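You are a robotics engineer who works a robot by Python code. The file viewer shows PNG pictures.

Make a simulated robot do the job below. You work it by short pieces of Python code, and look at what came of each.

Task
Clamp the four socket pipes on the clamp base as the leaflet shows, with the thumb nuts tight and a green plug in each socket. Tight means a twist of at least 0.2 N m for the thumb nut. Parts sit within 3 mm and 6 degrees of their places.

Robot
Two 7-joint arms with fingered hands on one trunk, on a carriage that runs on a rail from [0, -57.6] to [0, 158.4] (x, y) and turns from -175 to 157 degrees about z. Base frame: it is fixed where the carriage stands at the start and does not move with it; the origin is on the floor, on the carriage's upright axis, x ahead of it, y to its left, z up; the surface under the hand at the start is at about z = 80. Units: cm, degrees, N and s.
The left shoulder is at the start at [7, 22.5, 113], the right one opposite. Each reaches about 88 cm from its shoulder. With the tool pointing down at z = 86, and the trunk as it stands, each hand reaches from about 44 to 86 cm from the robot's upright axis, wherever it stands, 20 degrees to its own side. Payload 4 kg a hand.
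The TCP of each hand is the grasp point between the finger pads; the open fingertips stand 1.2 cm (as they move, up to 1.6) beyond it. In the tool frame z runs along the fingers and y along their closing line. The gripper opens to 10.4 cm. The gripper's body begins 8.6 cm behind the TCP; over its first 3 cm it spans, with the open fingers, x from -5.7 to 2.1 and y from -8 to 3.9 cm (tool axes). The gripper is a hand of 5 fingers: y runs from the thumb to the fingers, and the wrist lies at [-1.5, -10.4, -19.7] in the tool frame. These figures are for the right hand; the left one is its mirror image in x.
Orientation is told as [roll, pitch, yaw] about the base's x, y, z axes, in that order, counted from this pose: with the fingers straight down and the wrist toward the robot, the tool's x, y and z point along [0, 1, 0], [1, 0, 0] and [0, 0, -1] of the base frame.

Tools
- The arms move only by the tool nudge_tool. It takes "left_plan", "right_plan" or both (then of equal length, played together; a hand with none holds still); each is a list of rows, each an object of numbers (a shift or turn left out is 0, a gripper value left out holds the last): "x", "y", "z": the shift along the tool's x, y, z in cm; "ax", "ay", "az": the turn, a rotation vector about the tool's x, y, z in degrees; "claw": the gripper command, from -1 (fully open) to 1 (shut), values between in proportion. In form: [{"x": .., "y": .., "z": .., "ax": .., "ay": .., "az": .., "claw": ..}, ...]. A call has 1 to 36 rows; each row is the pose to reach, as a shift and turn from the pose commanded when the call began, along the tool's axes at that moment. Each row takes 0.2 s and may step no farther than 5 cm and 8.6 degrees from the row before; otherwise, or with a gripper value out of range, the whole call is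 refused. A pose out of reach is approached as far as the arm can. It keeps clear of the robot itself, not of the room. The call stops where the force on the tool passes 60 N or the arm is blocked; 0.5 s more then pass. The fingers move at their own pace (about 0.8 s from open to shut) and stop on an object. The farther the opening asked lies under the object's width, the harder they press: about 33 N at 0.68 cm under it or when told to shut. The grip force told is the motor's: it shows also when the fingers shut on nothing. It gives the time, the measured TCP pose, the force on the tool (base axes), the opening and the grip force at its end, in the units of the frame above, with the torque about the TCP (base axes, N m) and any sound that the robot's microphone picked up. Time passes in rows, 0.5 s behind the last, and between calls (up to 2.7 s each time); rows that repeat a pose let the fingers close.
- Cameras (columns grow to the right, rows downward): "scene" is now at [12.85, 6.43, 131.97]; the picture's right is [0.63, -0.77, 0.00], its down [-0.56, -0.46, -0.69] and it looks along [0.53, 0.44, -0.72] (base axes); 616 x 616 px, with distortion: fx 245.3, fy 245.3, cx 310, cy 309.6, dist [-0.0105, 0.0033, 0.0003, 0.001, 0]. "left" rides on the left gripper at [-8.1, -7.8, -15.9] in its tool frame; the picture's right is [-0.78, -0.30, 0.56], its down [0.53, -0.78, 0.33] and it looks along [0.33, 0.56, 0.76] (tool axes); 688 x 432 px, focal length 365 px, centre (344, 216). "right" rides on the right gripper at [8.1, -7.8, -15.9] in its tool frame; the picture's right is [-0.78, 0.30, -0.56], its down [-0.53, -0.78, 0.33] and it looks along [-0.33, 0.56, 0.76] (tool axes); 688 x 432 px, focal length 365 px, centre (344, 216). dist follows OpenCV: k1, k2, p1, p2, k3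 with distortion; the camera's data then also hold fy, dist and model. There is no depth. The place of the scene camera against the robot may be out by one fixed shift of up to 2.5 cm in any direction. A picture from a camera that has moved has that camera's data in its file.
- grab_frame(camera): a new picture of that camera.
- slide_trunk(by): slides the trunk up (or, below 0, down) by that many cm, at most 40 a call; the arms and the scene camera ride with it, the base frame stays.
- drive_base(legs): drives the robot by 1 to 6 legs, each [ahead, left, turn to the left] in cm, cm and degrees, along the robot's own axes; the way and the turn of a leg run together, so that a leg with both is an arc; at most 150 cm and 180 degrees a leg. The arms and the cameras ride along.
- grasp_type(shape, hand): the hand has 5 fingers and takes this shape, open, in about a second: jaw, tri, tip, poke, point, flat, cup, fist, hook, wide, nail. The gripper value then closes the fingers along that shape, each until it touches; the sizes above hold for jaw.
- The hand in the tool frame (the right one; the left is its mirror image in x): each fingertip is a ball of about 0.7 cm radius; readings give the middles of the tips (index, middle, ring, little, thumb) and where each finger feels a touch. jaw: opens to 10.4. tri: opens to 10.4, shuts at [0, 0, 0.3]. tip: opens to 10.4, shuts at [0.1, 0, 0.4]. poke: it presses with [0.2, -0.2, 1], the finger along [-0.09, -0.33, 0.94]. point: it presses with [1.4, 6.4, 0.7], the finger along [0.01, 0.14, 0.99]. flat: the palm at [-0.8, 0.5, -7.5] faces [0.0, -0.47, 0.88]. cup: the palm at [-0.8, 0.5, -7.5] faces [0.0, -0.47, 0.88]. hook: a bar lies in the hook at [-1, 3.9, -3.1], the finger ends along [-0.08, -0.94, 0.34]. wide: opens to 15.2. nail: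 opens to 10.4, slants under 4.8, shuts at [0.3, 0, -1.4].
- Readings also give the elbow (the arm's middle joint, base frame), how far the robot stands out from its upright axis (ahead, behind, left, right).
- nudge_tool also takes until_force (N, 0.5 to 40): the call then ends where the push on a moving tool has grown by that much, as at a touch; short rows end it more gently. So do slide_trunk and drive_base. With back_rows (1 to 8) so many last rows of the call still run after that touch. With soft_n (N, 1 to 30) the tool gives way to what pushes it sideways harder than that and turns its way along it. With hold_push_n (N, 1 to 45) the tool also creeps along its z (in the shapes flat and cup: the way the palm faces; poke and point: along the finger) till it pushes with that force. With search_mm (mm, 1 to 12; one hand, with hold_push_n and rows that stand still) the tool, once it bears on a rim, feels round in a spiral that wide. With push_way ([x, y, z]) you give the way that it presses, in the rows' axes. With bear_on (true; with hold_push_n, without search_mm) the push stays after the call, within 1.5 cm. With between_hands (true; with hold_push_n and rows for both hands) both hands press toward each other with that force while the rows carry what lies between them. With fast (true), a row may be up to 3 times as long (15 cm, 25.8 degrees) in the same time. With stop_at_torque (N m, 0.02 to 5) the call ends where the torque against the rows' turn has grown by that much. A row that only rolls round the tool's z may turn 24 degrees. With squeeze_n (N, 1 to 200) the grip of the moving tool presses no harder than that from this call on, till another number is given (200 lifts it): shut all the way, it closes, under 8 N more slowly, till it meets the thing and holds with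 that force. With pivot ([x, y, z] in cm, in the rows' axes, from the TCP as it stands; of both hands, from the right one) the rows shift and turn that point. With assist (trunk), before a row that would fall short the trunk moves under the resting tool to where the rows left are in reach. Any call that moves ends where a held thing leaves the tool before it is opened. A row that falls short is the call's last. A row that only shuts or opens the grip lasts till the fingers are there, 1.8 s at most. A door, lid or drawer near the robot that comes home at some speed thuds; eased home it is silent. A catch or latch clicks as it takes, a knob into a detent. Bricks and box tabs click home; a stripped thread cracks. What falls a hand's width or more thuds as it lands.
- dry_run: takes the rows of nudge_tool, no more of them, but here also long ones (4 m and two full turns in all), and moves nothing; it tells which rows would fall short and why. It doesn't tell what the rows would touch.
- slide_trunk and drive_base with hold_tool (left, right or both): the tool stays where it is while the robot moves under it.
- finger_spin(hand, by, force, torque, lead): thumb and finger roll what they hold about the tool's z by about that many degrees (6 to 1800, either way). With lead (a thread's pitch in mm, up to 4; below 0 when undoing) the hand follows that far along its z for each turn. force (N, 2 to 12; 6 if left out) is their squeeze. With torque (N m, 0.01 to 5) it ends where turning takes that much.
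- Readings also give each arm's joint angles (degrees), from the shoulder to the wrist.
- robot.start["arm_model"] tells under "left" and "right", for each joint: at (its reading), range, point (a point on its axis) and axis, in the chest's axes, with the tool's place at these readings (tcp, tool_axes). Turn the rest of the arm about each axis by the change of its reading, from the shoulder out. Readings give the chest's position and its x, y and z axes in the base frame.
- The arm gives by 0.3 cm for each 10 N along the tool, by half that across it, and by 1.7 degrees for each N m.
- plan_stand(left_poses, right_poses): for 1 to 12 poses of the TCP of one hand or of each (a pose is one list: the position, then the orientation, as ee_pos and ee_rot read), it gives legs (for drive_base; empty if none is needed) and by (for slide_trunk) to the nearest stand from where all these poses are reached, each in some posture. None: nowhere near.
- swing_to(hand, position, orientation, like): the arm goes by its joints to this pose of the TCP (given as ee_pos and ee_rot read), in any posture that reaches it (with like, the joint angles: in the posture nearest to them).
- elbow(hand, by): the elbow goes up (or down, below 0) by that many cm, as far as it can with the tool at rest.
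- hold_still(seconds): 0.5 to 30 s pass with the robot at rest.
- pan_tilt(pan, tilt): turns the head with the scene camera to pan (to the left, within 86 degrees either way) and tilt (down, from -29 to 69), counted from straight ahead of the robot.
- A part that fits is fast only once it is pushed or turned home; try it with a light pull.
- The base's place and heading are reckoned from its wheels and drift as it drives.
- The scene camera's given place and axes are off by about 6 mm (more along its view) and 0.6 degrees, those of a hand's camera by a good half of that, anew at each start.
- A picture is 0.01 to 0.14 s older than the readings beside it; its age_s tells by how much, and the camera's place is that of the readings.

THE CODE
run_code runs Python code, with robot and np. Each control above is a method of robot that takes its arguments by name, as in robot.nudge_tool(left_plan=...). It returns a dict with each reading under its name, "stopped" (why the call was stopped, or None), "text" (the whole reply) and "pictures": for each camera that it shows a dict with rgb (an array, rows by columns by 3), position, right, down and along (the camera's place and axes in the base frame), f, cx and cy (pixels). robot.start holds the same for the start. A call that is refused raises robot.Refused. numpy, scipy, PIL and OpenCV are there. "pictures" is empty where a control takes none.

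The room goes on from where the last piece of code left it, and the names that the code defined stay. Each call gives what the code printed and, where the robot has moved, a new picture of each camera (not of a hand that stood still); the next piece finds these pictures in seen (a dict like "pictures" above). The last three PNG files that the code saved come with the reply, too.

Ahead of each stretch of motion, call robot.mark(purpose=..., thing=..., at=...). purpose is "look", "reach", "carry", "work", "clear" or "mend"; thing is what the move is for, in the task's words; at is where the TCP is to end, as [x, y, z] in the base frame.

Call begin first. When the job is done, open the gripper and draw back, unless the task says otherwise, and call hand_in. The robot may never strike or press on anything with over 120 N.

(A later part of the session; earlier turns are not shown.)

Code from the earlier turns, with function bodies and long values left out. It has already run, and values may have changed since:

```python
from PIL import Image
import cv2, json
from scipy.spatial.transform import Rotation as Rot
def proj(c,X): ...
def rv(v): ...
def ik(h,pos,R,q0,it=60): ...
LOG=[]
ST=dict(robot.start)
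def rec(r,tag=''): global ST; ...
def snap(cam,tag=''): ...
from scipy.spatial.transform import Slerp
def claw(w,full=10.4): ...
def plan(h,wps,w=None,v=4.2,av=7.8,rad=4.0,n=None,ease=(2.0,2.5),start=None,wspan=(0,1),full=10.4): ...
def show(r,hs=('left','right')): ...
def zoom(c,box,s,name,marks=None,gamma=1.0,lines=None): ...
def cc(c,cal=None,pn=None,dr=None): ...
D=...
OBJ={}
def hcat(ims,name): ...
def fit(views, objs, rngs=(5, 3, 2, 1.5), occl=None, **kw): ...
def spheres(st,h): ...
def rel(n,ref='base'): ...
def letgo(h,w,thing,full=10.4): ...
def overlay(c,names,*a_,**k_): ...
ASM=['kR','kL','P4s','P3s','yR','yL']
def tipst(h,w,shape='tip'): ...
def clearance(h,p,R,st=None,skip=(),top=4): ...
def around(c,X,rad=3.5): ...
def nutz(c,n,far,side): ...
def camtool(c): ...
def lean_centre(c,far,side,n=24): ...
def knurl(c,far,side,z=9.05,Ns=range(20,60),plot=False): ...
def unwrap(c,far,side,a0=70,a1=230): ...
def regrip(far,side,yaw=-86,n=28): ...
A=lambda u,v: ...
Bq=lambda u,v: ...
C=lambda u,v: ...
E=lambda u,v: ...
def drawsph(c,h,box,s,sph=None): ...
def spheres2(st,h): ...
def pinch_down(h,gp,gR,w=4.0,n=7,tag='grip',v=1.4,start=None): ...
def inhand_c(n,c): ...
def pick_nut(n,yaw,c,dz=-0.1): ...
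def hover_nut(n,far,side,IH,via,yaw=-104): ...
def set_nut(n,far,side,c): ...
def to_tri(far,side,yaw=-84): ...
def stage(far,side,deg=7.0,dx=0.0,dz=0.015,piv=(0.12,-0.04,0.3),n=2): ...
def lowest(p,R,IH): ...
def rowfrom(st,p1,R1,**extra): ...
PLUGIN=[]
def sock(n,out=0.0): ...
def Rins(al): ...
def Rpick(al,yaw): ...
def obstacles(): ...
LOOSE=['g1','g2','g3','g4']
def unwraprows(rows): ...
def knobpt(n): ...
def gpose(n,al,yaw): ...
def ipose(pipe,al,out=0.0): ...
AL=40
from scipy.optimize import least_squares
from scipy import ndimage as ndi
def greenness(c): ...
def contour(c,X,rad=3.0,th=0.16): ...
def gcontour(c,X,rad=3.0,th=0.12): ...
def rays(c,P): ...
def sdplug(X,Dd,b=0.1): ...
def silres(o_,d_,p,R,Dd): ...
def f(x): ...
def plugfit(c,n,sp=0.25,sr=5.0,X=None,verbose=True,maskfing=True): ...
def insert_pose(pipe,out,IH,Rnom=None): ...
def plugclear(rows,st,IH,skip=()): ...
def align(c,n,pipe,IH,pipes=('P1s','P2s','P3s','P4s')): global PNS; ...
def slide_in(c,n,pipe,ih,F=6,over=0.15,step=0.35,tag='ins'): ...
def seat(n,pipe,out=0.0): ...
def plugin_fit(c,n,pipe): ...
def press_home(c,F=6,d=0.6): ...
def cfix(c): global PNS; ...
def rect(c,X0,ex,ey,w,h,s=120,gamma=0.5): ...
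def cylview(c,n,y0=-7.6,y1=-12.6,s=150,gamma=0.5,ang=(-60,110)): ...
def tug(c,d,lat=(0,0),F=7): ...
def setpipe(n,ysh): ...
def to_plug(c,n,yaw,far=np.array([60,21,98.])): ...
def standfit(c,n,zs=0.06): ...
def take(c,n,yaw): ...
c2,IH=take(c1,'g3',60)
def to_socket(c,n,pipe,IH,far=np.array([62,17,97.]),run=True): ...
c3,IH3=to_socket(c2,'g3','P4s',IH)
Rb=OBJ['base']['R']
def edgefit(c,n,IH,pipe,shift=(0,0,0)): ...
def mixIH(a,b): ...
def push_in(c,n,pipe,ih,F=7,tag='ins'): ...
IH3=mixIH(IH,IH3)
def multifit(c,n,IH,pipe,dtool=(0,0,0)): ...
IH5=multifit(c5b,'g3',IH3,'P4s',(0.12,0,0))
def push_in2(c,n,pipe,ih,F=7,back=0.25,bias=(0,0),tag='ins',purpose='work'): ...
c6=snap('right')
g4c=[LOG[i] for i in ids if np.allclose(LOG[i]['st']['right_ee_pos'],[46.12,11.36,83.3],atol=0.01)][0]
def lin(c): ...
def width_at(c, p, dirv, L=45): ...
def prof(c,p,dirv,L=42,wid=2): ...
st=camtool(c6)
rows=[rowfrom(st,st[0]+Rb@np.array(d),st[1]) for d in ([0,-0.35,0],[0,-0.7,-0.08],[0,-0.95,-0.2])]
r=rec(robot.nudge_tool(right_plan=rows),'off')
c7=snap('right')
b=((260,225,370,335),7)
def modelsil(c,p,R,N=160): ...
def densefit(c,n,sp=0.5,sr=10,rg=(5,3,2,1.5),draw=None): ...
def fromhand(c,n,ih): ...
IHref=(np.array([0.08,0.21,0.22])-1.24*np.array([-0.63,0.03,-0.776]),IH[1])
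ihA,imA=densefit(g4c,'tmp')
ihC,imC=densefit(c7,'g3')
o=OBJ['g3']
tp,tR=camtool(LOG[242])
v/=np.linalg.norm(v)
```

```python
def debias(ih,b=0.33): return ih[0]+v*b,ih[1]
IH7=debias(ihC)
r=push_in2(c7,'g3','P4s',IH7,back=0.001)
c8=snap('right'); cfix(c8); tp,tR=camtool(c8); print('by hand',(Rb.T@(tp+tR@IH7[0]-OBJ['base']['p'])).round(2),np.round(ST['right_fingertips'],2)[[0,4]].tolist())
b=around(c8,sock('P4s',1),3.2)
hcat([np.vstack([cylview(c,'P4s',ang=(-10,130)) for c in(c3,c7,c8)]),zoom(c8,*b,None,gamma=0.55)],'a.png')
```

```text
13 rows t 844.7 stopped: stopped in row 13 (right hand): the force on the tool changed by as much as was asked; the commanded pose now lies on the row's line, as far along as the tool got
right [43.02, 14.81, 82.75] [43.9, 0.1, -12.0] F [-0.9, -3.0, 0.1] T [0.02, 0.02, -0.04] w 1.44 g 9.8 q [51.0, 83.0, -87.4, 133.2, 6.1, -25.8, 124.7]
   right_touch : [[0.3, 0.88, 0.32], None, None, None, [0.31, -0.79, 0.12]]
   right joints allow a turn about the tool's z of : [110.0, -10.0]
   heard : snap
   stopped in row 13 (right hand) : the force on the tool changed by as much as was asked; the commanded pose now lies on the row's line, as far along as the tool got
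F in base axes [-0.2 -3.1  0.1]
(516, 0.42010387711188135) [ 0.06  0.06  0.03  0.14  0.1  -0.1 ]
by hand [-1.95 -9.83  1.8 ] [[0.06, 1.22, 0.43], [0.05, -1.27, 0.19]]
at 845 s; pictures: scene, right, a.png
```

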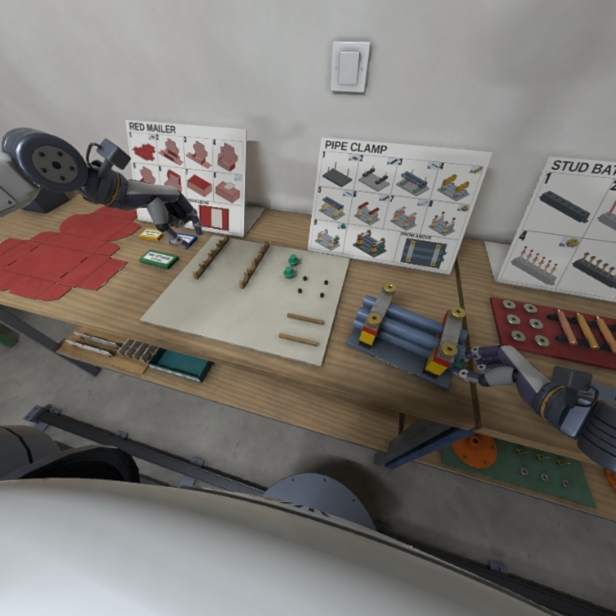

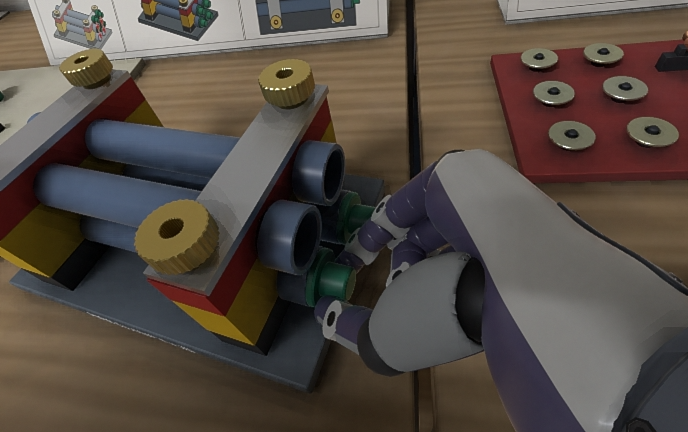

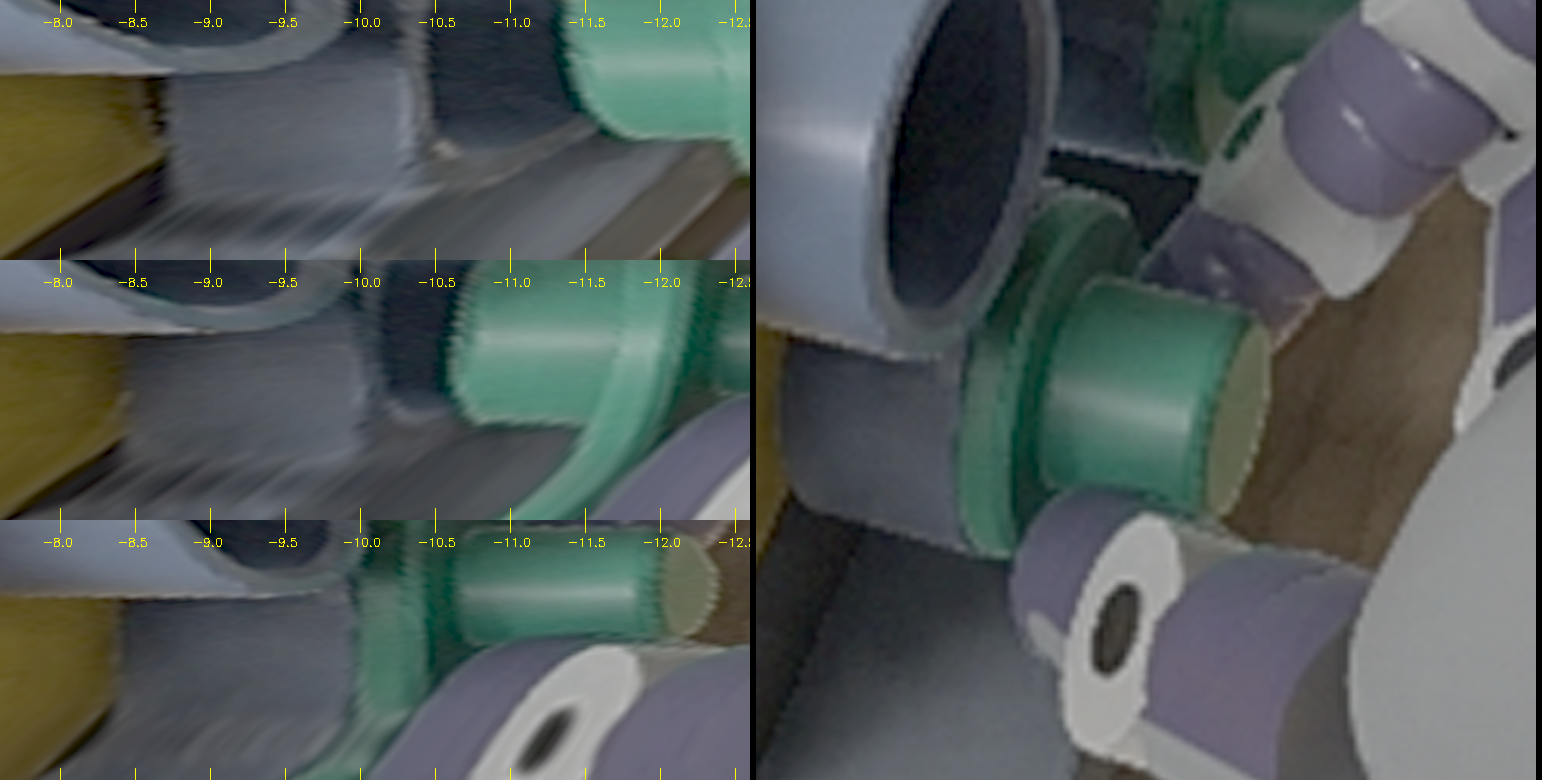

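```python
PLUGIN.append('g3'); seat('g3','P4s')
r=tug(c8,0.40,(0,0))
c9=snap('right'); cfix(c9); print((Rb.T@(camtool(c9)[0]-camtool(c8)[0])).round(2))
Image.fromarray(np.vstack([np.hstack([cylview(c,'P4s',ang=(-10,130)),cylview(c,'P3s',ang=(-30,120))]) for c in(c3,c8,c9)])).save('a.png')
```

```text
t 845.7 stopped: None
right [42.9, 14.62, 82.84] [44.1, 0.1, -11.9] F [0.8, -0.4, -0.3] T [0.03, -0.01, -0.01] w 1.44 g 9.5 q [50.8, 83.5, -87.3, 133.1, 6.1, -24.9, 124.7]
   right_touch : [[0.28, 0.91, 0.32], None, None, None, [0.29, -0.84, 0.09]]
   right joints allow a turn about the tool's z of : [120.0, -10.0]
F in base axes [ 0.9 -0.2 -0.3]
(513, 0.4258369638101506) [ 0.08  0.03  0.02  0.26  0.04 -0.12]
[-0.03 -0.25  0.04]
at 846 s; pictures: scene, a.png
```

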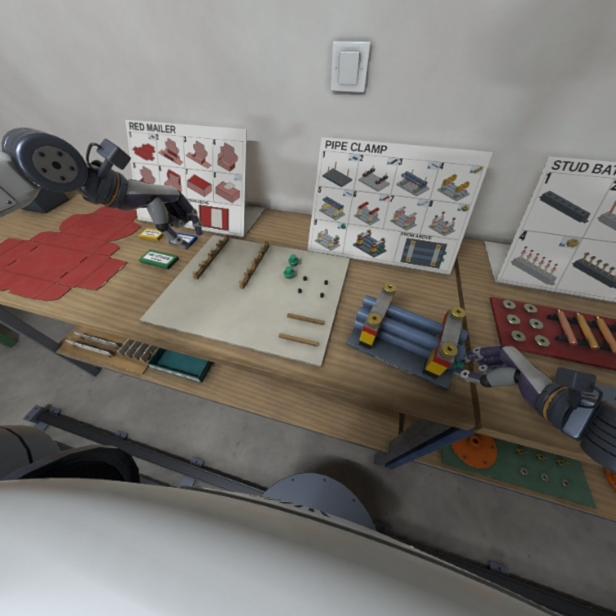

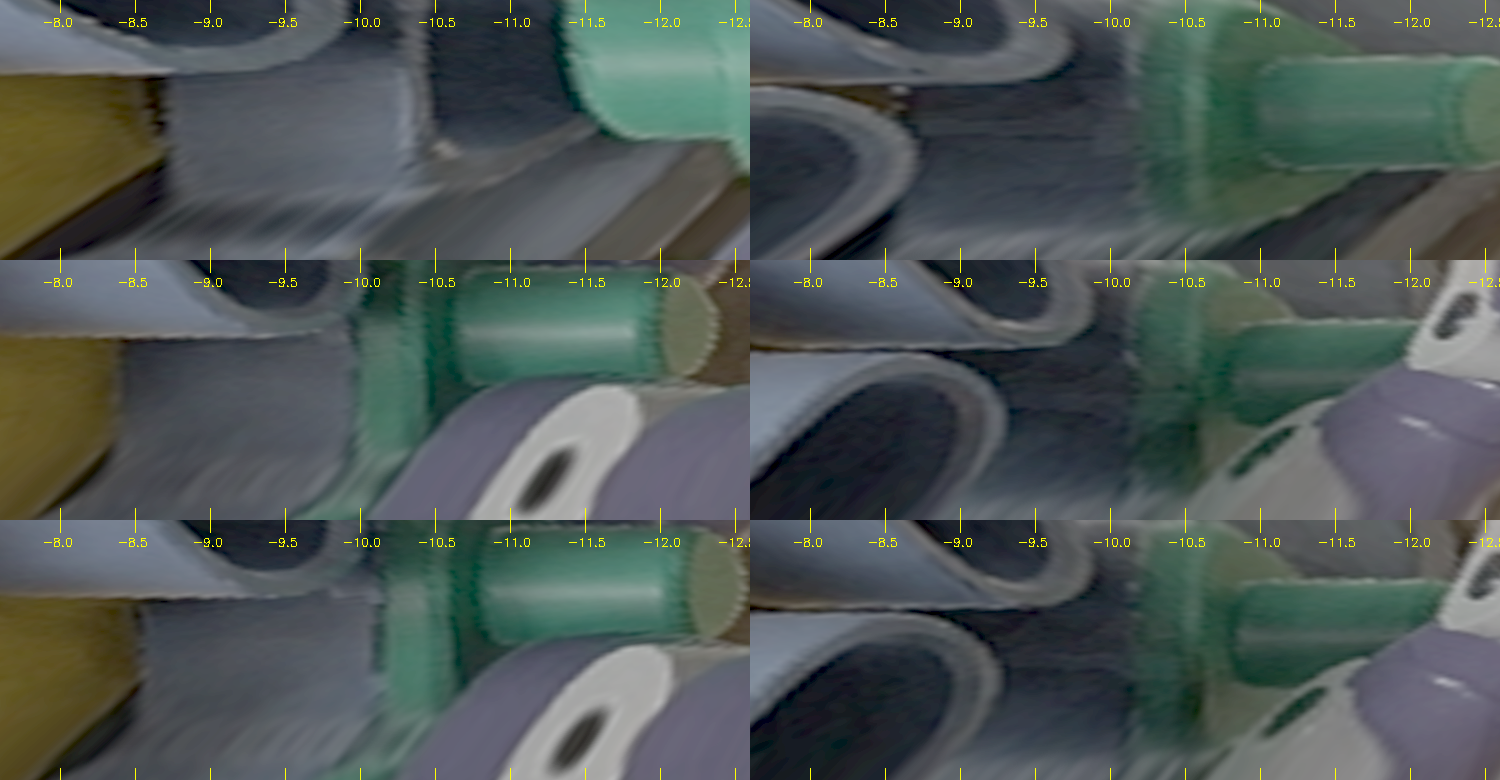

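```python
setpipe('P4s',-8.57); seat('g3','P4s')
tp,tR=camtool(c9)
def cyldist(X,n):
    q=(X-OBJ[n]['p'])@OBJ[n]['R']; return sdplug(q,D)
for w in (1.4,2.2,2.4,2.7):
    S=spheres(tipst('right',w),'right'); X=tp+S[:,:3]@tR.T; d=cyldist(X,'g4')-S[:,3]; i=d.argmin(); print(w,round(d[i],2),S[i].round(1))
print(spheres(tipst('right',2.4),'right')[:14].round(1))
print('own knob in tool',(tR.T@(knobpt('g3')-tp)).round(2))
b=around(c9,sock('P4s',1.5)+Rb[:,0]*2,4.5)
hcat([zoom(c9,*b,None,gamma=0.55),zoom(snap('scene'),(435,335,495,395),13,None,gamma=0.7)],'a.png')
```

```text
1.4 -0.6 [ 0.3  3.  -1.4  1. ]
2.2 -0.79 [ 0.3  3.3 -1.4  1. ]
2.4 -0.85 [ 0.1  3.1 -0.8  1. ]
2.7 -0.97 [ 0.1  3.2 -0.8  1. ]
[[  1.    3.   -7.3   1.2]
 [  0.8   3.4  -5.8   1.2]
 [  0.7   3.7  -4.2   1.1]
 [  0.6   4.1  -2.6   1. ]
 [  0.6   4.1  -2.6   1. ]
 [  0.4   3.7  -2.    1. ]
 [  0.3   3.4  -1.4   1. ]
 [  0.1   3.1  -0.8   1. ]
 [  0.1   3.1  -0.8   1. ]
 [  0.1   2.7  -0.4   0.9]
 [  0.1   2.3  -0.    0.8]
 [  0.1   1.8   0.4   0.8]
 [  1.    2.2  -8.1   1.6]
 [  0.8  -0.9 -10.9   1.9]]
own knob in tool [ 0.37  0.05 -0.29]
at 846 s; pictures: a.png
```

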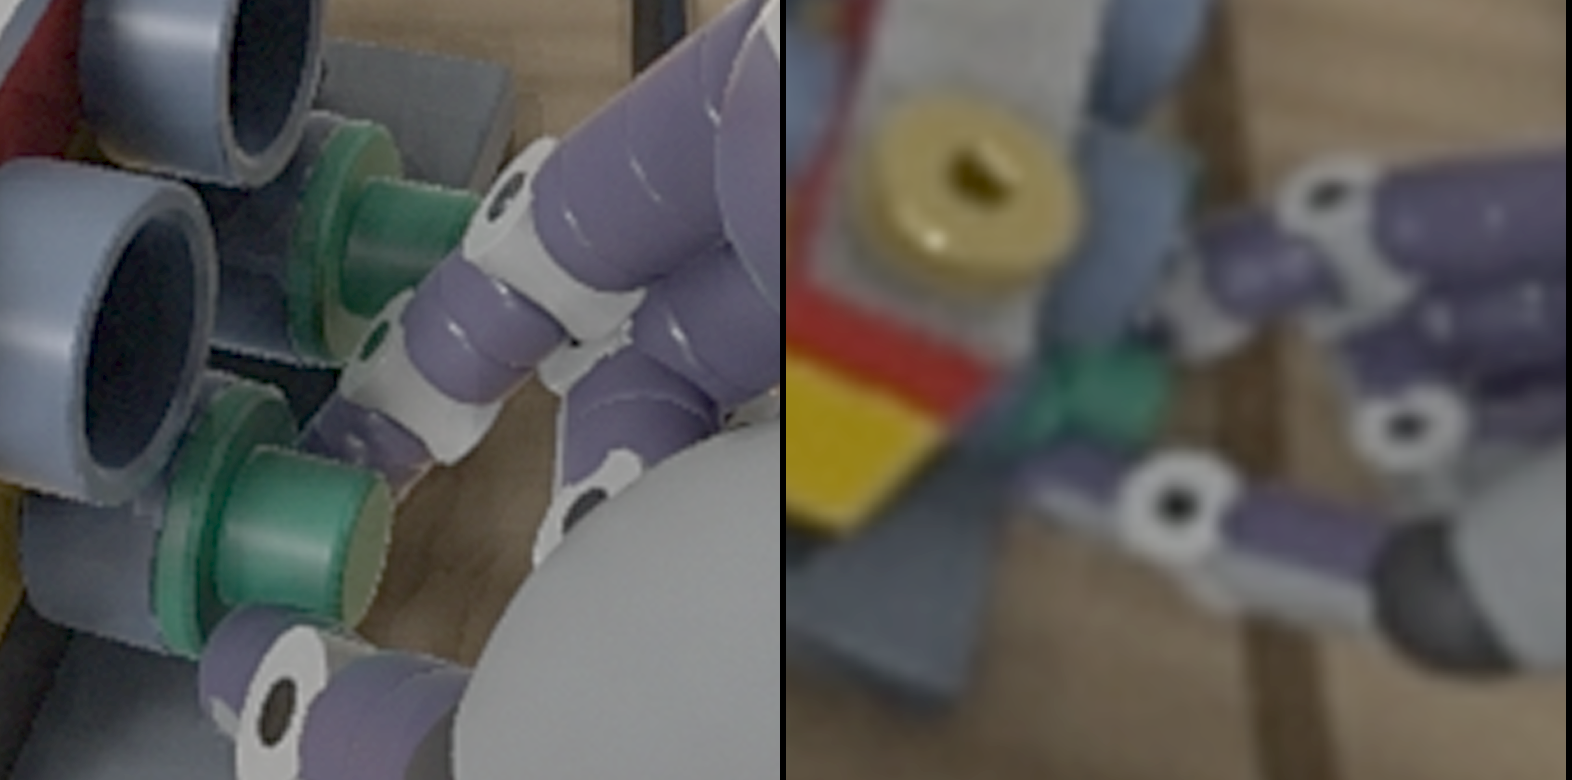

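```python
def tool_hit(c,uv,xplane):
    tp,tR=camtool(c); o_,d_=rays(c,np.array([uv],float)); o_=tR.T@(o_-tp); d_=tR.T@d_[0]; return o_+d_*(xplane-o_[0])/d_[0]
(bx,s_)=b
uv=np.array([375,338])/s_+bx[:2]; uv2=np.array([507,195])/s_+bx[:2]; print(uv,uv2)
for xp in (0.6,0.8,1.0):
    J=tool_hit(c9,uv,xp); K=tool_hit(c9,uv2,xp+0.4); print(xp,J.round(2),K.round(2))
    for dy in (0,0.3):
        pts=np.array([[J[0]-a,J[1]+dy,J[2]] for a in np.linspace(0,1.4,8)]); X=tp+pts@tR.T
        # joint drum: radius 0.72 about tool x
        an=np.linspace(0,2*np.pi,36); ring=np.concatenate([pts+[0,0.72*np.cos(a_),0.72*np.sin(a_)] for a_ in an])
        print('   dy',dy,'gap to neighbour',round(cyldist(tp+ring@tR.T,'g4').min(),2))
hcat([zoom(c9,(325,185,405,285),7.8,None,gamma=0.55),zoom(LOG[243],(325,185,405,285),7.8,None,gamma=0.55)],'a.png')
```

```text
[351.77 237.8 ] [380.2 207. ]
0.6 [ 0.6   2.53 -0.53] [ 1.    3.23 -3.18]
   dy 0 gap to neighbour -0.06
   dy 0.3 gap to neighbour -0.36
0.8 [ 0.8   2.26 -0.93] [ 1.2   2.93 -3.53]
   dy 0 gap to neighbour 0.2
   dy 0.3 gap to neighbour -0.09
1.0 [ 1.    2.   -1.33] [ 1.4   2.63 -3.88]
   dy 0 gap to neighbour 0.56
   dy 0.3 gap to neighbour 0.28
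at 846 s; pictures: a.png
```

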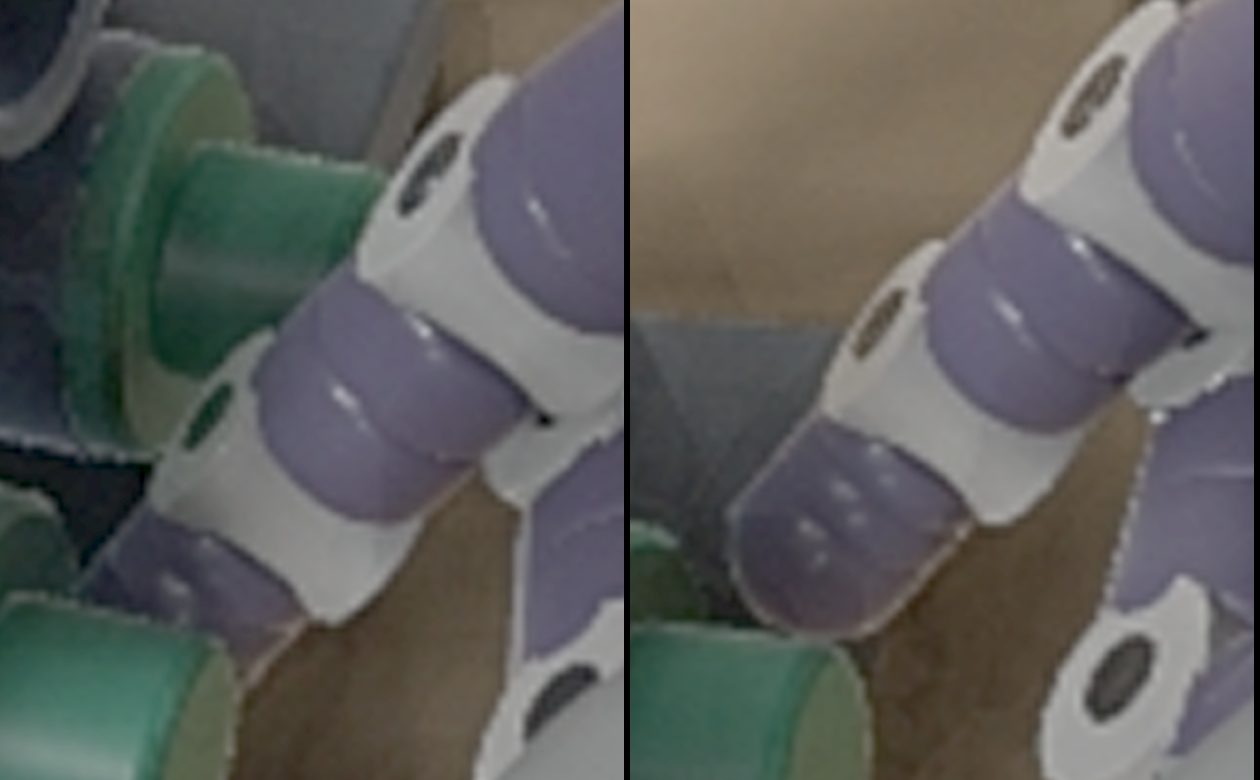

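```python
letgo('right',2.0,'green plug')
c10=snap('right'); cfix(c10); print(np.round(ST['right_fingertips'],2)[[0,4]].tolist(), r.get('right_touch'))
Image.fromarray(np.vstack([np.hstack([cylview(c,'P4s',ang=(-10,130)),cylview(c,'P3s',ang=(-30,120))]) for c in(c9,c10)])).save('a.png')
zoom(c10,*b,'b.png',gamma=0.55)
for yaw in (75,85,95,105):
    p,R=gpose('g1',AL,yaw); q,e,m=ik('right',p-np.array(ST['chest position']),R,[66,3,-80,76,20,-62,9])
    print(yaw,clearance('right',p,R,tipst('right',3.2),skip=('g1','g1k'),top=4),q.round(0),round(e,2),round(m,1))
```

```text
t 846.4 stopped: None
right [42.88, 14.58, 82.83] [44.1, 0.1, -11.9] F [0.0, 0.5, -0.3] T [-0.02, 0.03, -0.02] w 1.97 g 0.1 q [50.8, 83.6, -87.4, 133.1, 6.2, -24.8, 124.6]
   left_mean force : [0.07, 0.25, 0.22]
   right_mean force : [0.03, 0.29, -0.45]
   right_touch : [[0.45, 1.05, 0.36], None, None, None, None]
   right joints allow a turn about the tool's z of : [120.0, -10.0]
(531, 0.4672651070912931) [ 0.07  0.04  0.02  0.22  0.01 -0.12]
[[0.13, 1.51, 0.46], [0.23, -1.53, 0.15]] [[0.28, 0.91, 0.32], None, None, None, [0.29, -0.84, 0.09]]
75 [(0.82, 'peg', [0.0, -2.4, 0.3]), (1.5, 'mat', [0.0, -2.4, 0.3]), (2.3, 'table', [0.0, -2.4, 0.3]), (2.47, 'peg', [-0.0, -3.2, -2.0])] [ 65.  -7. -81.  72.  23. -56.  -1.] 0.0 15.7
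85 [(0.75, 'peg', [0.0, -2.4, 0.3]), (1.5, 'mat', [0.0, -2.4, 0.3]), (2.3, 'table', [0.0, -2.4, 0.3]), (2.7, 'peg', [0.1, -3.4, -3.2])] [ 65.  -4. -80.  73.  31. -50. -14.] 0.0 18.9
95 [(0.76, 'peg', [0.0, -2.4, 0.3]), (1.5, 'mat', [0.0, -2.4, 0.3]), (2.3, 'table', [0.0, -2.4, 0.3]), (2.96, 'peg', [0.1, -3.4, -3.2])] [ 65.  -2. -79.  73.  43. -44. -30.] 0.0 21.4
105 [(0.82, 'peg', [0.0, -2.4, 0.3]), (1.5, 'mat', [0.0, -2.4, 0.3]), (2.3, 'table', [0.0, -2.4, 0.3]), (2.64, 'g2', [0.0, -2.4, 0.3])] [ 66.  -0. -78.  71.  60. -40. -50.] 0.0 22.8
at 846 s; pictures: scene, right, a.png, b.png
```

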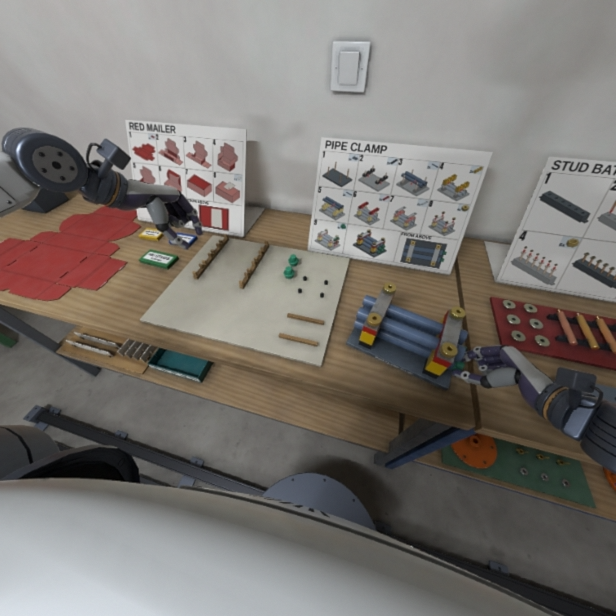

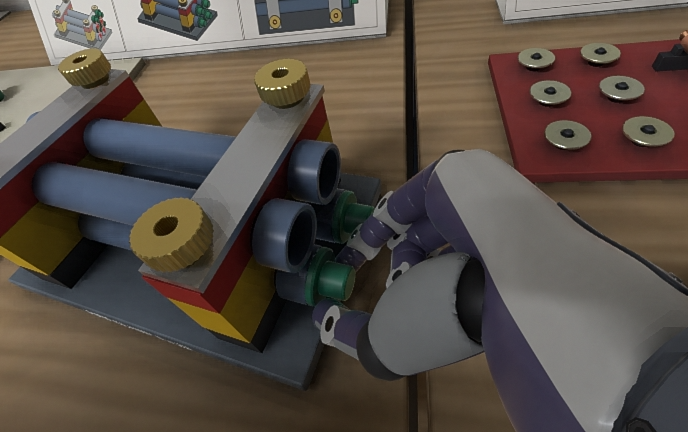

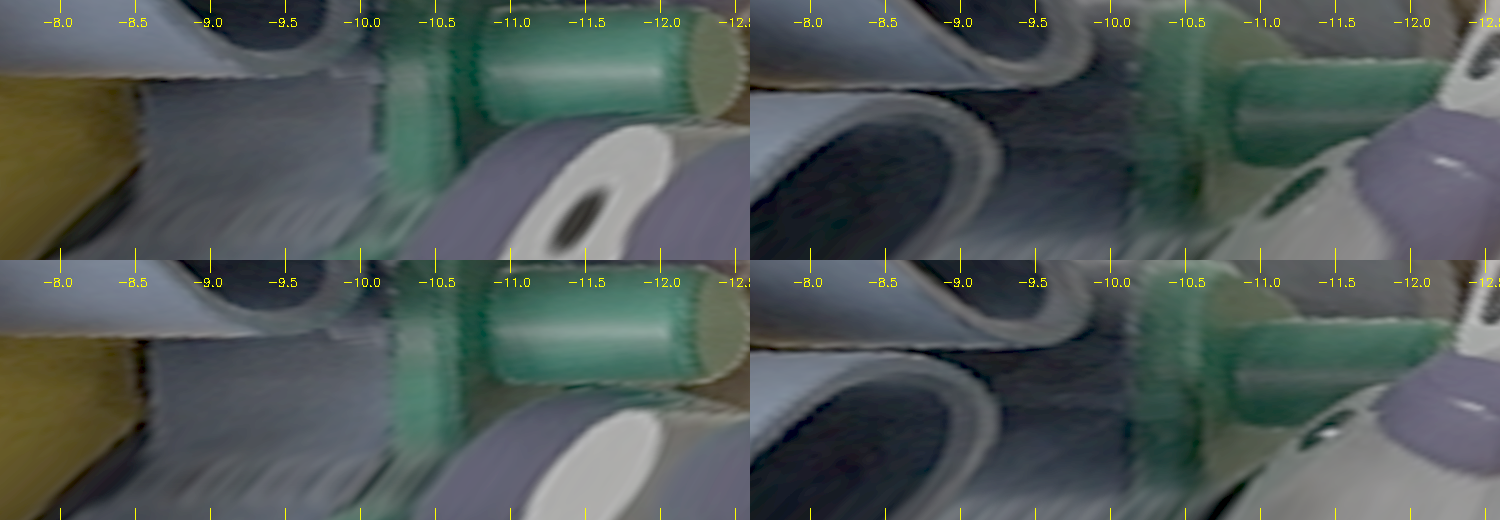

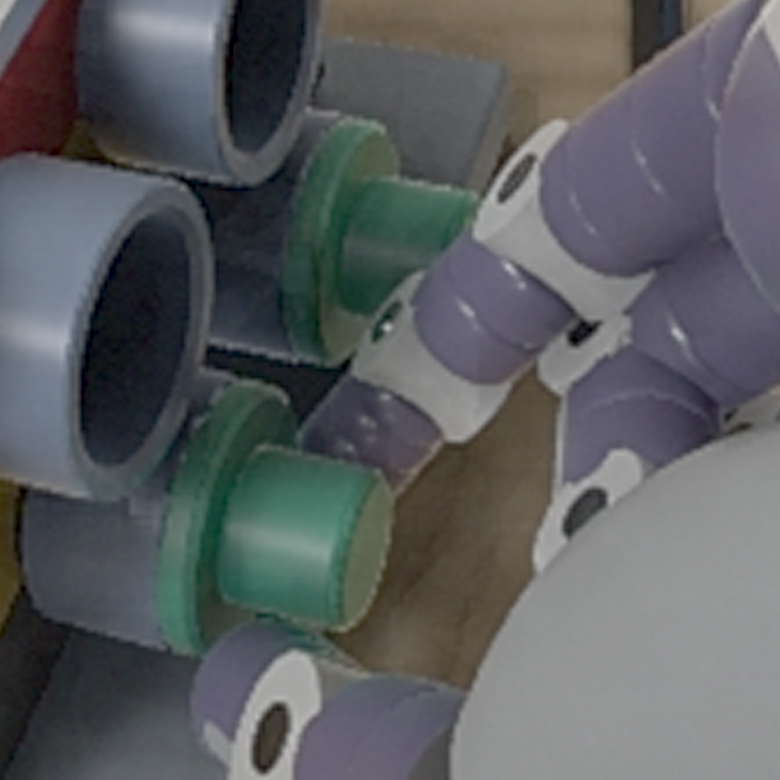

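```python
def to_plug(c,n,yaw,far=np.array([60,21,98.]),w0=None):
    st=camtool(c); bo=-OBJ['base']['R'][:,1]
    gp,gR=gpose(n,AL,yaw); pre=gp+np.array([0,0,2.4])-gR[:,2]*1.2
    Rm=Slerp([0,1],Rot.from_matrix([st[1],gR]))
    via=[(st[0]+bo*3.6+[0,0,0.2],st[1]),(np.r_[(st[0]+bo*4.7)[:2]+[3,0],95],Rm(0.15).as_matrix()),(far,Rm(0.5).as_matrix()),(pre+np.array([-1.5,-2.5,6]),Rm(0.96).as_matrix())]
    rows=plan('right',via+[(pre,gR)],start=st,rad=3.5,w=3.2,wspan=(0.2,0.25))
    if w0: rows=[{'claw':claw(w0)}]+rows
    t=robot.dry_run(right_plan=rows)['text']
    cl_=[clearance('right',st[0]+st[1]@np.array([r.get(a,0) for a in'xyz']),st[1]@rv([r.get(a,0) for a in('ax','ay','az')]),skip=(n,n+'k'),top=1)[0][:2] for r in rows]
    print(len(rows),t[:22],cl_)
    assert t.startswith('every') and min(d for d,_ in cl_[3:])>2.2
    robot.mark(purpose='reach',thing='green plug',at=[float(a) for a in gp])
    r=rec(robot.nudge_tool(right_plan=rows),n+'pre'); show(r,('right',))
    return snap('right')
c1=to_plug(c10,'g1',80,w0=2.45)
Image.fromarray(overlay(c1,['g1','g2'],*around(c1,OBJ['g1']['p'],5),save=False)).save('a.png')
```

```text
22 every row is in reach
 [(-0.65, 'g4k'), (0.29, 'g3k'), (2.35, 'g3k'), (3.75, 'sockets'), (5.5, 'sockets'), (5.83, 'nut'), (5.0, 'nut'), (4.64, 'nut'), (5.19, 'nut'), (6.62, 'nut'), (8.58, 'nut'), (7.47, 'nut'), (5.69, 'nut'), (4.85, 'nut'), (6.11, 'nut'), (7.5, 'pipes'), (9.47, 'pipes'), (10.18, 'peg'), (9.5, 'peg'), (6.89, 'peg'), (4.78, 'peg'), (4.1, 'peg')]
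t 851.6 stopped: None
right [59.39, 57.04, 87.05] [-40.2, -0.1, 79.9] F [-0.4, -0.1, 0.2] T [0.01, -0.01, 0.01] w 3.46 g 0.1 q [79.3, -4.2, -93.9, 77.4, 35.8, -50.8, 7.1]
   right joints allow a turn about the tool's z of : [70.0, -60.0]
at 852 s; pictures: scene, right, a.png
```

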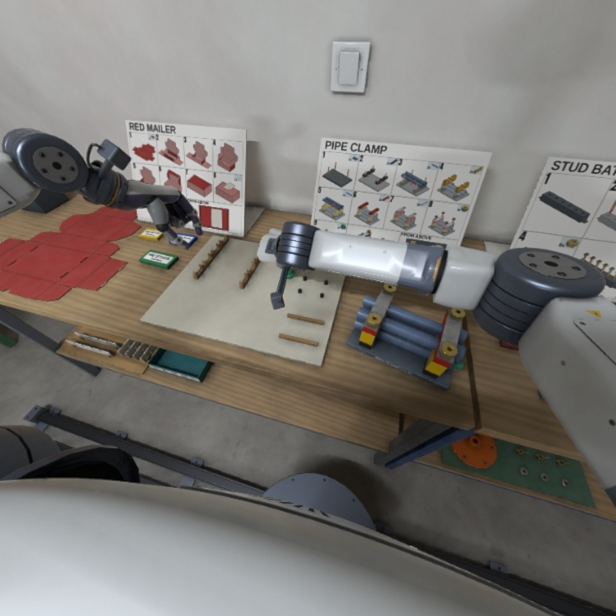

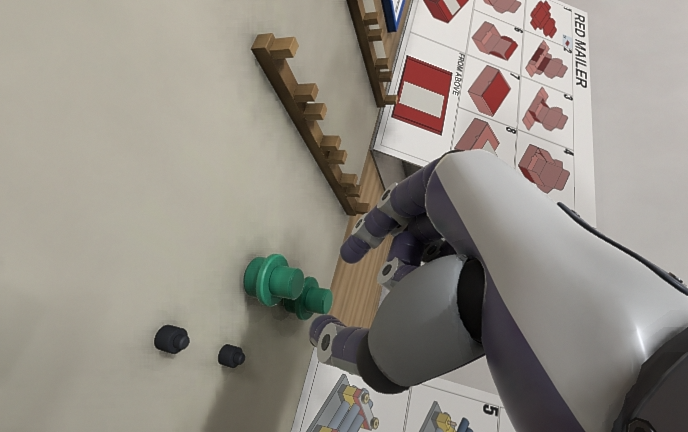

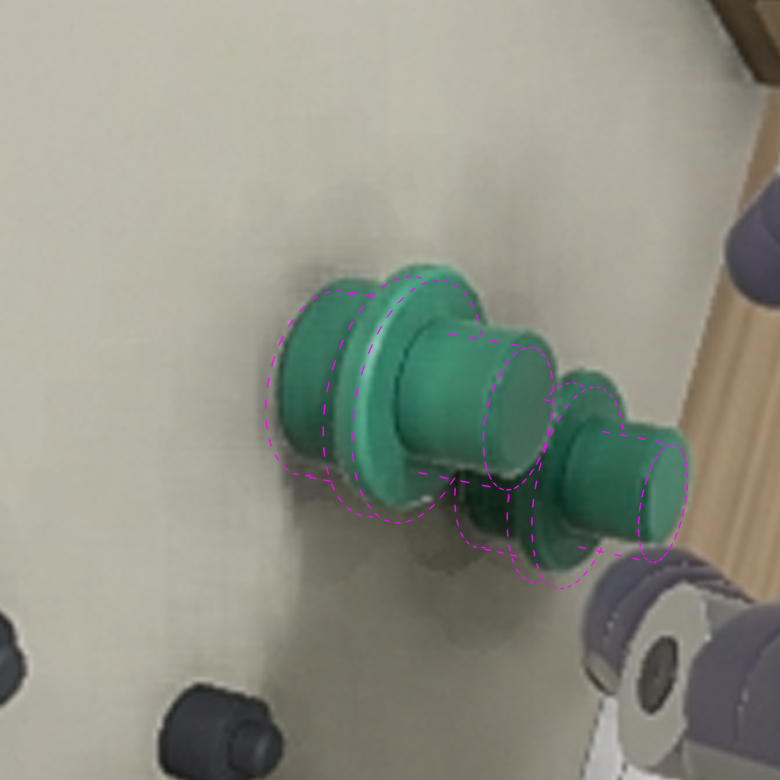

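```python
C=gcontour(c1,(OBJ['g1']['p']*0.7+OBJ['g2']['p']*0.3),4.5); ro=rays(c1,C); tp,tR=camtool(c1); th=np.array(ST['right_fingertips'])[4]@tR.T+tp
vv=th-ro[0]; keep=np.linalg.norm(vv-(ro[1]@vv)[:,None]*ro[1],axis=1)>1.0; ro=(ro[0],ro[1][keep])
p1,p2=OBJ['g1']['p'].copy(),OBJ['g2']['p'].copy()
f=lambda y:np.r_[np.minimum(silres(*ro,p1+(y[:3]-10)*0.1,np.eye(3),D),silres(*ro,p2+(y[3:]-10)*0.1,np.eye(3),D))*0.5,(y-10)*0.1/np.array([0.4,0.4,0.06]*2)]
s=least_squares(f,np.ones(6)*10,loss='soft_l1',f_scale=0.3,diff_step=2e-3); print(((s.x-10)*0.1).round(2),np.median(np.abs(s.fun[:-6])*2))
OBJ['g1']['p']=p1+(s.x[:3]-10)*0.1; OBJ['g2']['p']=p2+(s.x[3:]-10)*0.1; print(OBJ['g1']['p'],OBJ['g2']['p'])
Image.fromarray(overlay(c1,['g1','g2'],*around(c1,OBJ['g1']['p'],5),save=False)).save('b.png')
TP=np.array([-0.01,0.24,0.39])
gp,gR=gpose('g1',AL,80); print(gp,clearance('right',gp,gR,tipst('right',3.2),skip=('g1','g1k'),top=3))
assert np.abs((s.x-10)*0.1).max()<0.6
c2,IH=take(c1,'g1',80)
```

```text
[ 0.14  0.23 -0.03  0.08  0.24 -0.  ] 0.15213850342533017
[60.68 57.13 82.09] [65.91 57.53 82.12]
[60.39 56.94 83.62] [(0.86, 'peg', [0.0, -2.4, 0.3]), (1.51, 'mat', [0.0, -2.4, 0.3]), (2.31, 'table', [0.0, -2.4, 0.3])]
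7 rows t 854.6 stopped: None
right [60.57, 56.91, 83.43] [-40.0, -0.1, 80.0] F [0.5, 0.8, 2.5] T [0.03, -0.05, -0.01] w 1.41 g 10.0 q [73.3, -4.9, -92.2, 72.7, 31.6, -47.9, 3.9]
   left_mean force : [0.18, 0.11, 0.11]
   right_mean force : [0.06, 0.11, 0.31]
   right_touch : [[0.18, 0.79, 0.34], None, None, None, [-0.02, -1.05, 0.21]]
   right joints allow a turn about the tool's z of : [60.0, -60.0]
[[0.08, 1.36, 0.36], [-0.89, -0.28, -5.22], [-2.36, -0.7, -6.0], [-3.62, -0.8, -6.59], [-0.02, -1.49, 0.25]]
fit g1 [-3.43 -1.28  2.02 22.75 -8.43] sd [0.05 0.02 0.02 0.41 1.35] n 223 med 1.57
knob pt in tool [ 1.14 -2.12 -3.25] axis [-0.53 -0.4  -0.75]
at 855 s; pictures: scene, right, b.png, a.png
```

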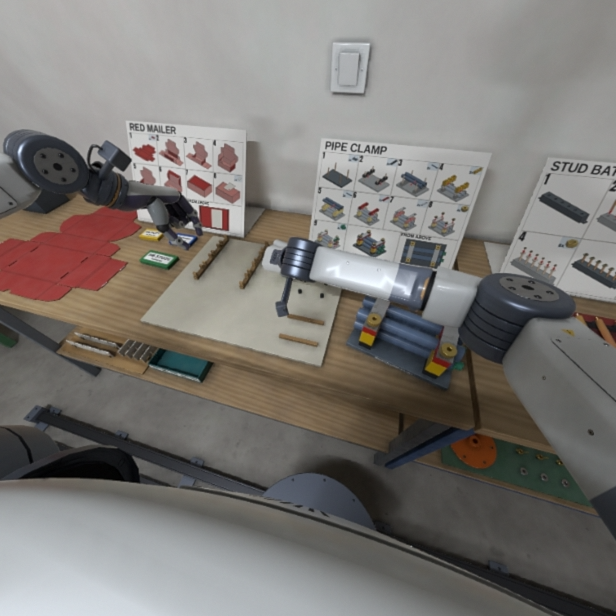

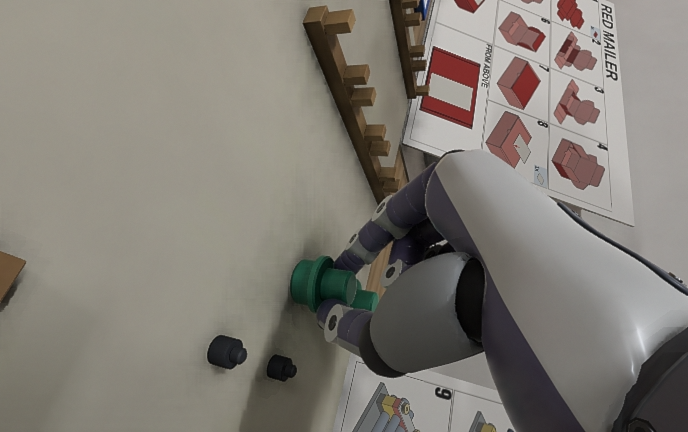

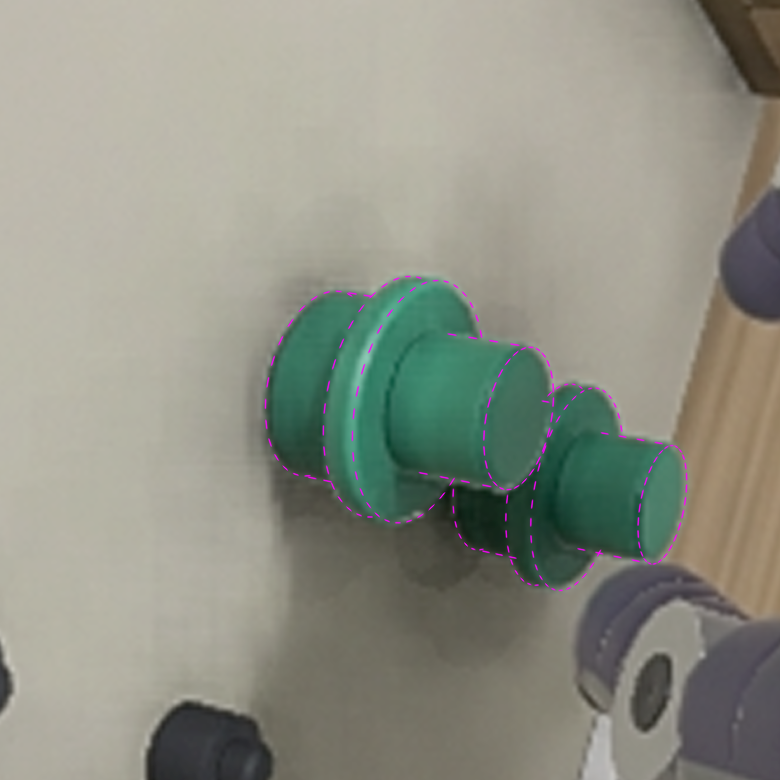

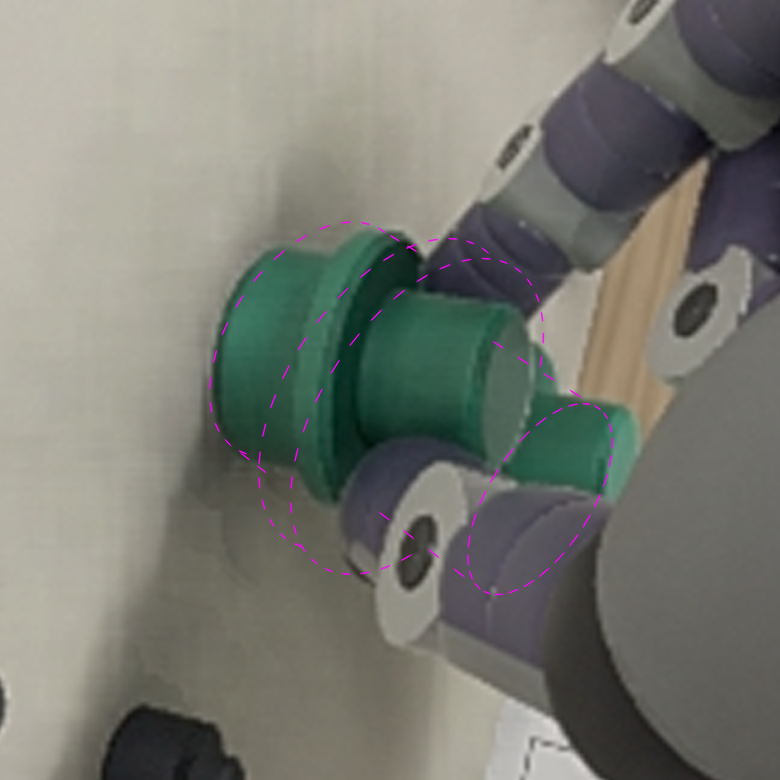

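```python
def nominalIH(gR,k=(0.08,0.08,0.15)):
    R=gR.T@np.eye(3); return np.array(k)-1.24*R[:,2],R
def heldfit(c,n,ih,pipe,b=0.31):
    fromhand(c,n,(ih[0]-v*b,ih[1])); ihd,im=densefit(c,n); ihd,im=densefit(c,n); ih=debias(ihd,b); fromhand(c,n,ih); o=OBJ[n]
    print('knob',(ih[0]+1.24*ih[1][:,2]).round(2),'flange',(Rb.T@(o['p']-sock(pipe))).round(2),'tip',(Rb.T@(o['p']-o['R'][:,2]*1.1-sock(pipe))).round(2),'axis',(Rb.T@o['R'][:,2]).round(3))
    return ih,im
def to_socket(c,n,pipe,IH,far=np.array([62,17,98.]),run=True):
    st=camtool(c); bo=-OBJ['base']['R'][:,1]
    ip,iR=insert_pose(pipe,2.0,IH)
    Rm=Slerp([0,1],Rot.from_matrix([st[1],iR]))
    via=[(st[0]+[-0.5,-0.5,8.5],Rm(0.02).as_matrix()),(far,Rm(0.55).as_matrix()),(np.r_[(ip+bo*4.2)[:2]+[3,0],94],Rm(0.92).as_matrix()),(ip+bo*1.8+[0,0,0.9],iR)]
    rows=plan('right',via+[(ip,iR)],start=st,rad=3.5)
    t=robot.dry_run(right_plan=rows)['text']; sk=(n,n+'k')
    cl_=[clearance('right',st[0]+st[1]@np.array([r[a] for a in'xyz']),st[1]@rv([r[a] for a in('ax','ay','az')]),skip=sk,top=1)[0][:2] for r in rows]
    pl=[plugclear([r],st,IH,sk)[0][:2] for r in rows]
    print(len(rows),t[:22],cl_); print(pl)
    assert t.startswith('every') and min(d for d,_ in cl_[1:-3])>2.2 and min(d for d,_ in pl[2:-3])>2.2 and min(d for d,_ in cl_[-3:])>1.0
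    if n in LOOSE: LOOSE.remove(n)
    robot.mark(purpose='carry',thing='green plug',at=[float(a) for a in insert_pose(pipe,0,IH)[0]])
    r=rec(robot.nudge_tool(right_plan=rows),n+'carry'); show(r,('right',)); print(np.round(ST['right_fingertips'],2)[[0,4]].tolist())
    c3=snap('right'); cfix(c3); return c3
IH=nominalIH(gR); fromhand(c2,'g1',IH)
c3=to_socket(c2,'g1','P1s',IH)
IH3,im=heldfit(c3,'g1',IH,'P1s')
hcat([im,overlay(c3,['g1']+PLUGIN+ASM+['base'],*around(c3,sock('P1s'),5.5),save=False)],'a.png')
Image.fromarray(np.vstack([np.hstack([cylview(c3,a,ang=(-10,130)),cylview(c3,b_,ang=(-30,120))]) for a,b_ in(('P2s','P1s'),('P4s','P3s'))])).save('b.png')
```

```text
22 every row is in reach
 [(2.5, 'peg'), (5.63, 'peg'), (8.27, 'g2k'), (9.32, 'peg'), (9.69, 'peg'), (8.78, 'pipes'), (7.41, 'nut'), (5.83, 'nut'), (5.89, 'nut'), (7.12, 'nut'), (9.4, 'nut'), (9.76, 'nut'), (9.21, 'nut'), (7.61, 'nut'), (6.05, 'nut'), (5.42, 'nut'), (5.98, 'nut'), (6.85, 'sockets'), (6.43, 'sockets'), (4.33, 'sockets'), (3.01, 'sockets'), (2.18, 'sockets')]
[(1.1, 'mat'), (4.38, 'g2k'), (6.78, 'peg'), (7.38, 'peg'), (8.06, 'peg'), (8.81, 'peg'), (7.59, 'pipes'), (6.14, 'nut'), (5.26, 'nut'), (6.3, 'nut'), (8.06, 'nut'), (9.99, 'nut'), (9.07, 'nut'), (7.47, 'nut'), (5.77, 'nut'), (4.51, 'nut'), (4.35, 'nut'), (5.07, 'nut'), (4.75, 'sockets'), (2.44, 'sockets'), (1.08, 'sockets'), (0.25, 'sockets')]
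t 859.5 stopped: None
right [46.6, 11.64, 87.13] [49.4, 0.1, -13.5] F [-0.4, -0.6, 0.9] T [-0.01, 0.03, -0.02] w 1.4 g 10.3 q [38.1, 86.6, -66.0, 128.2, 27.4, -16.6, 110.8]
   right_touch : [[0.06, 0.78, 0.36], None, None, None, [0.19, -0.87, 0.18]]
   right joints allow a turn about the tool's z of : [130.0, -10.0]
[[0.05, 1.17, 0.42], [-0.02, -1.49, 0.25]]
(468, 0.5547701439685446) [ 0.09  0.02 -0.   -0.06  0.01  0.05]
g1 n 112 med 0.19 sd [0.03 0.02 0.05 0.47 1.02] knob in tool [ 0.18 -0.18 -0.23] stub tip [ 1.63 -0.23  1.6 ] axis [-0.62  0.02 -0.78]
g1 n 112 med 0.19 sd [0.03 0.02 0.05 0.47 1.01] knob in tool [ 0.18 -0.18 -0.23] stub tip [ 1.63 -0.23  1.6 ] axis [-0.62  0.02 -0.78]
knob [ 0.05 -0.06  0.02] flange [ 0.27 -2.06  0.29] tip [ 0.25 -0.96  0.24] axis [ 0.02 -1.    0.04]
at 860 s; pictures: scene, right, a.png, b.png
```

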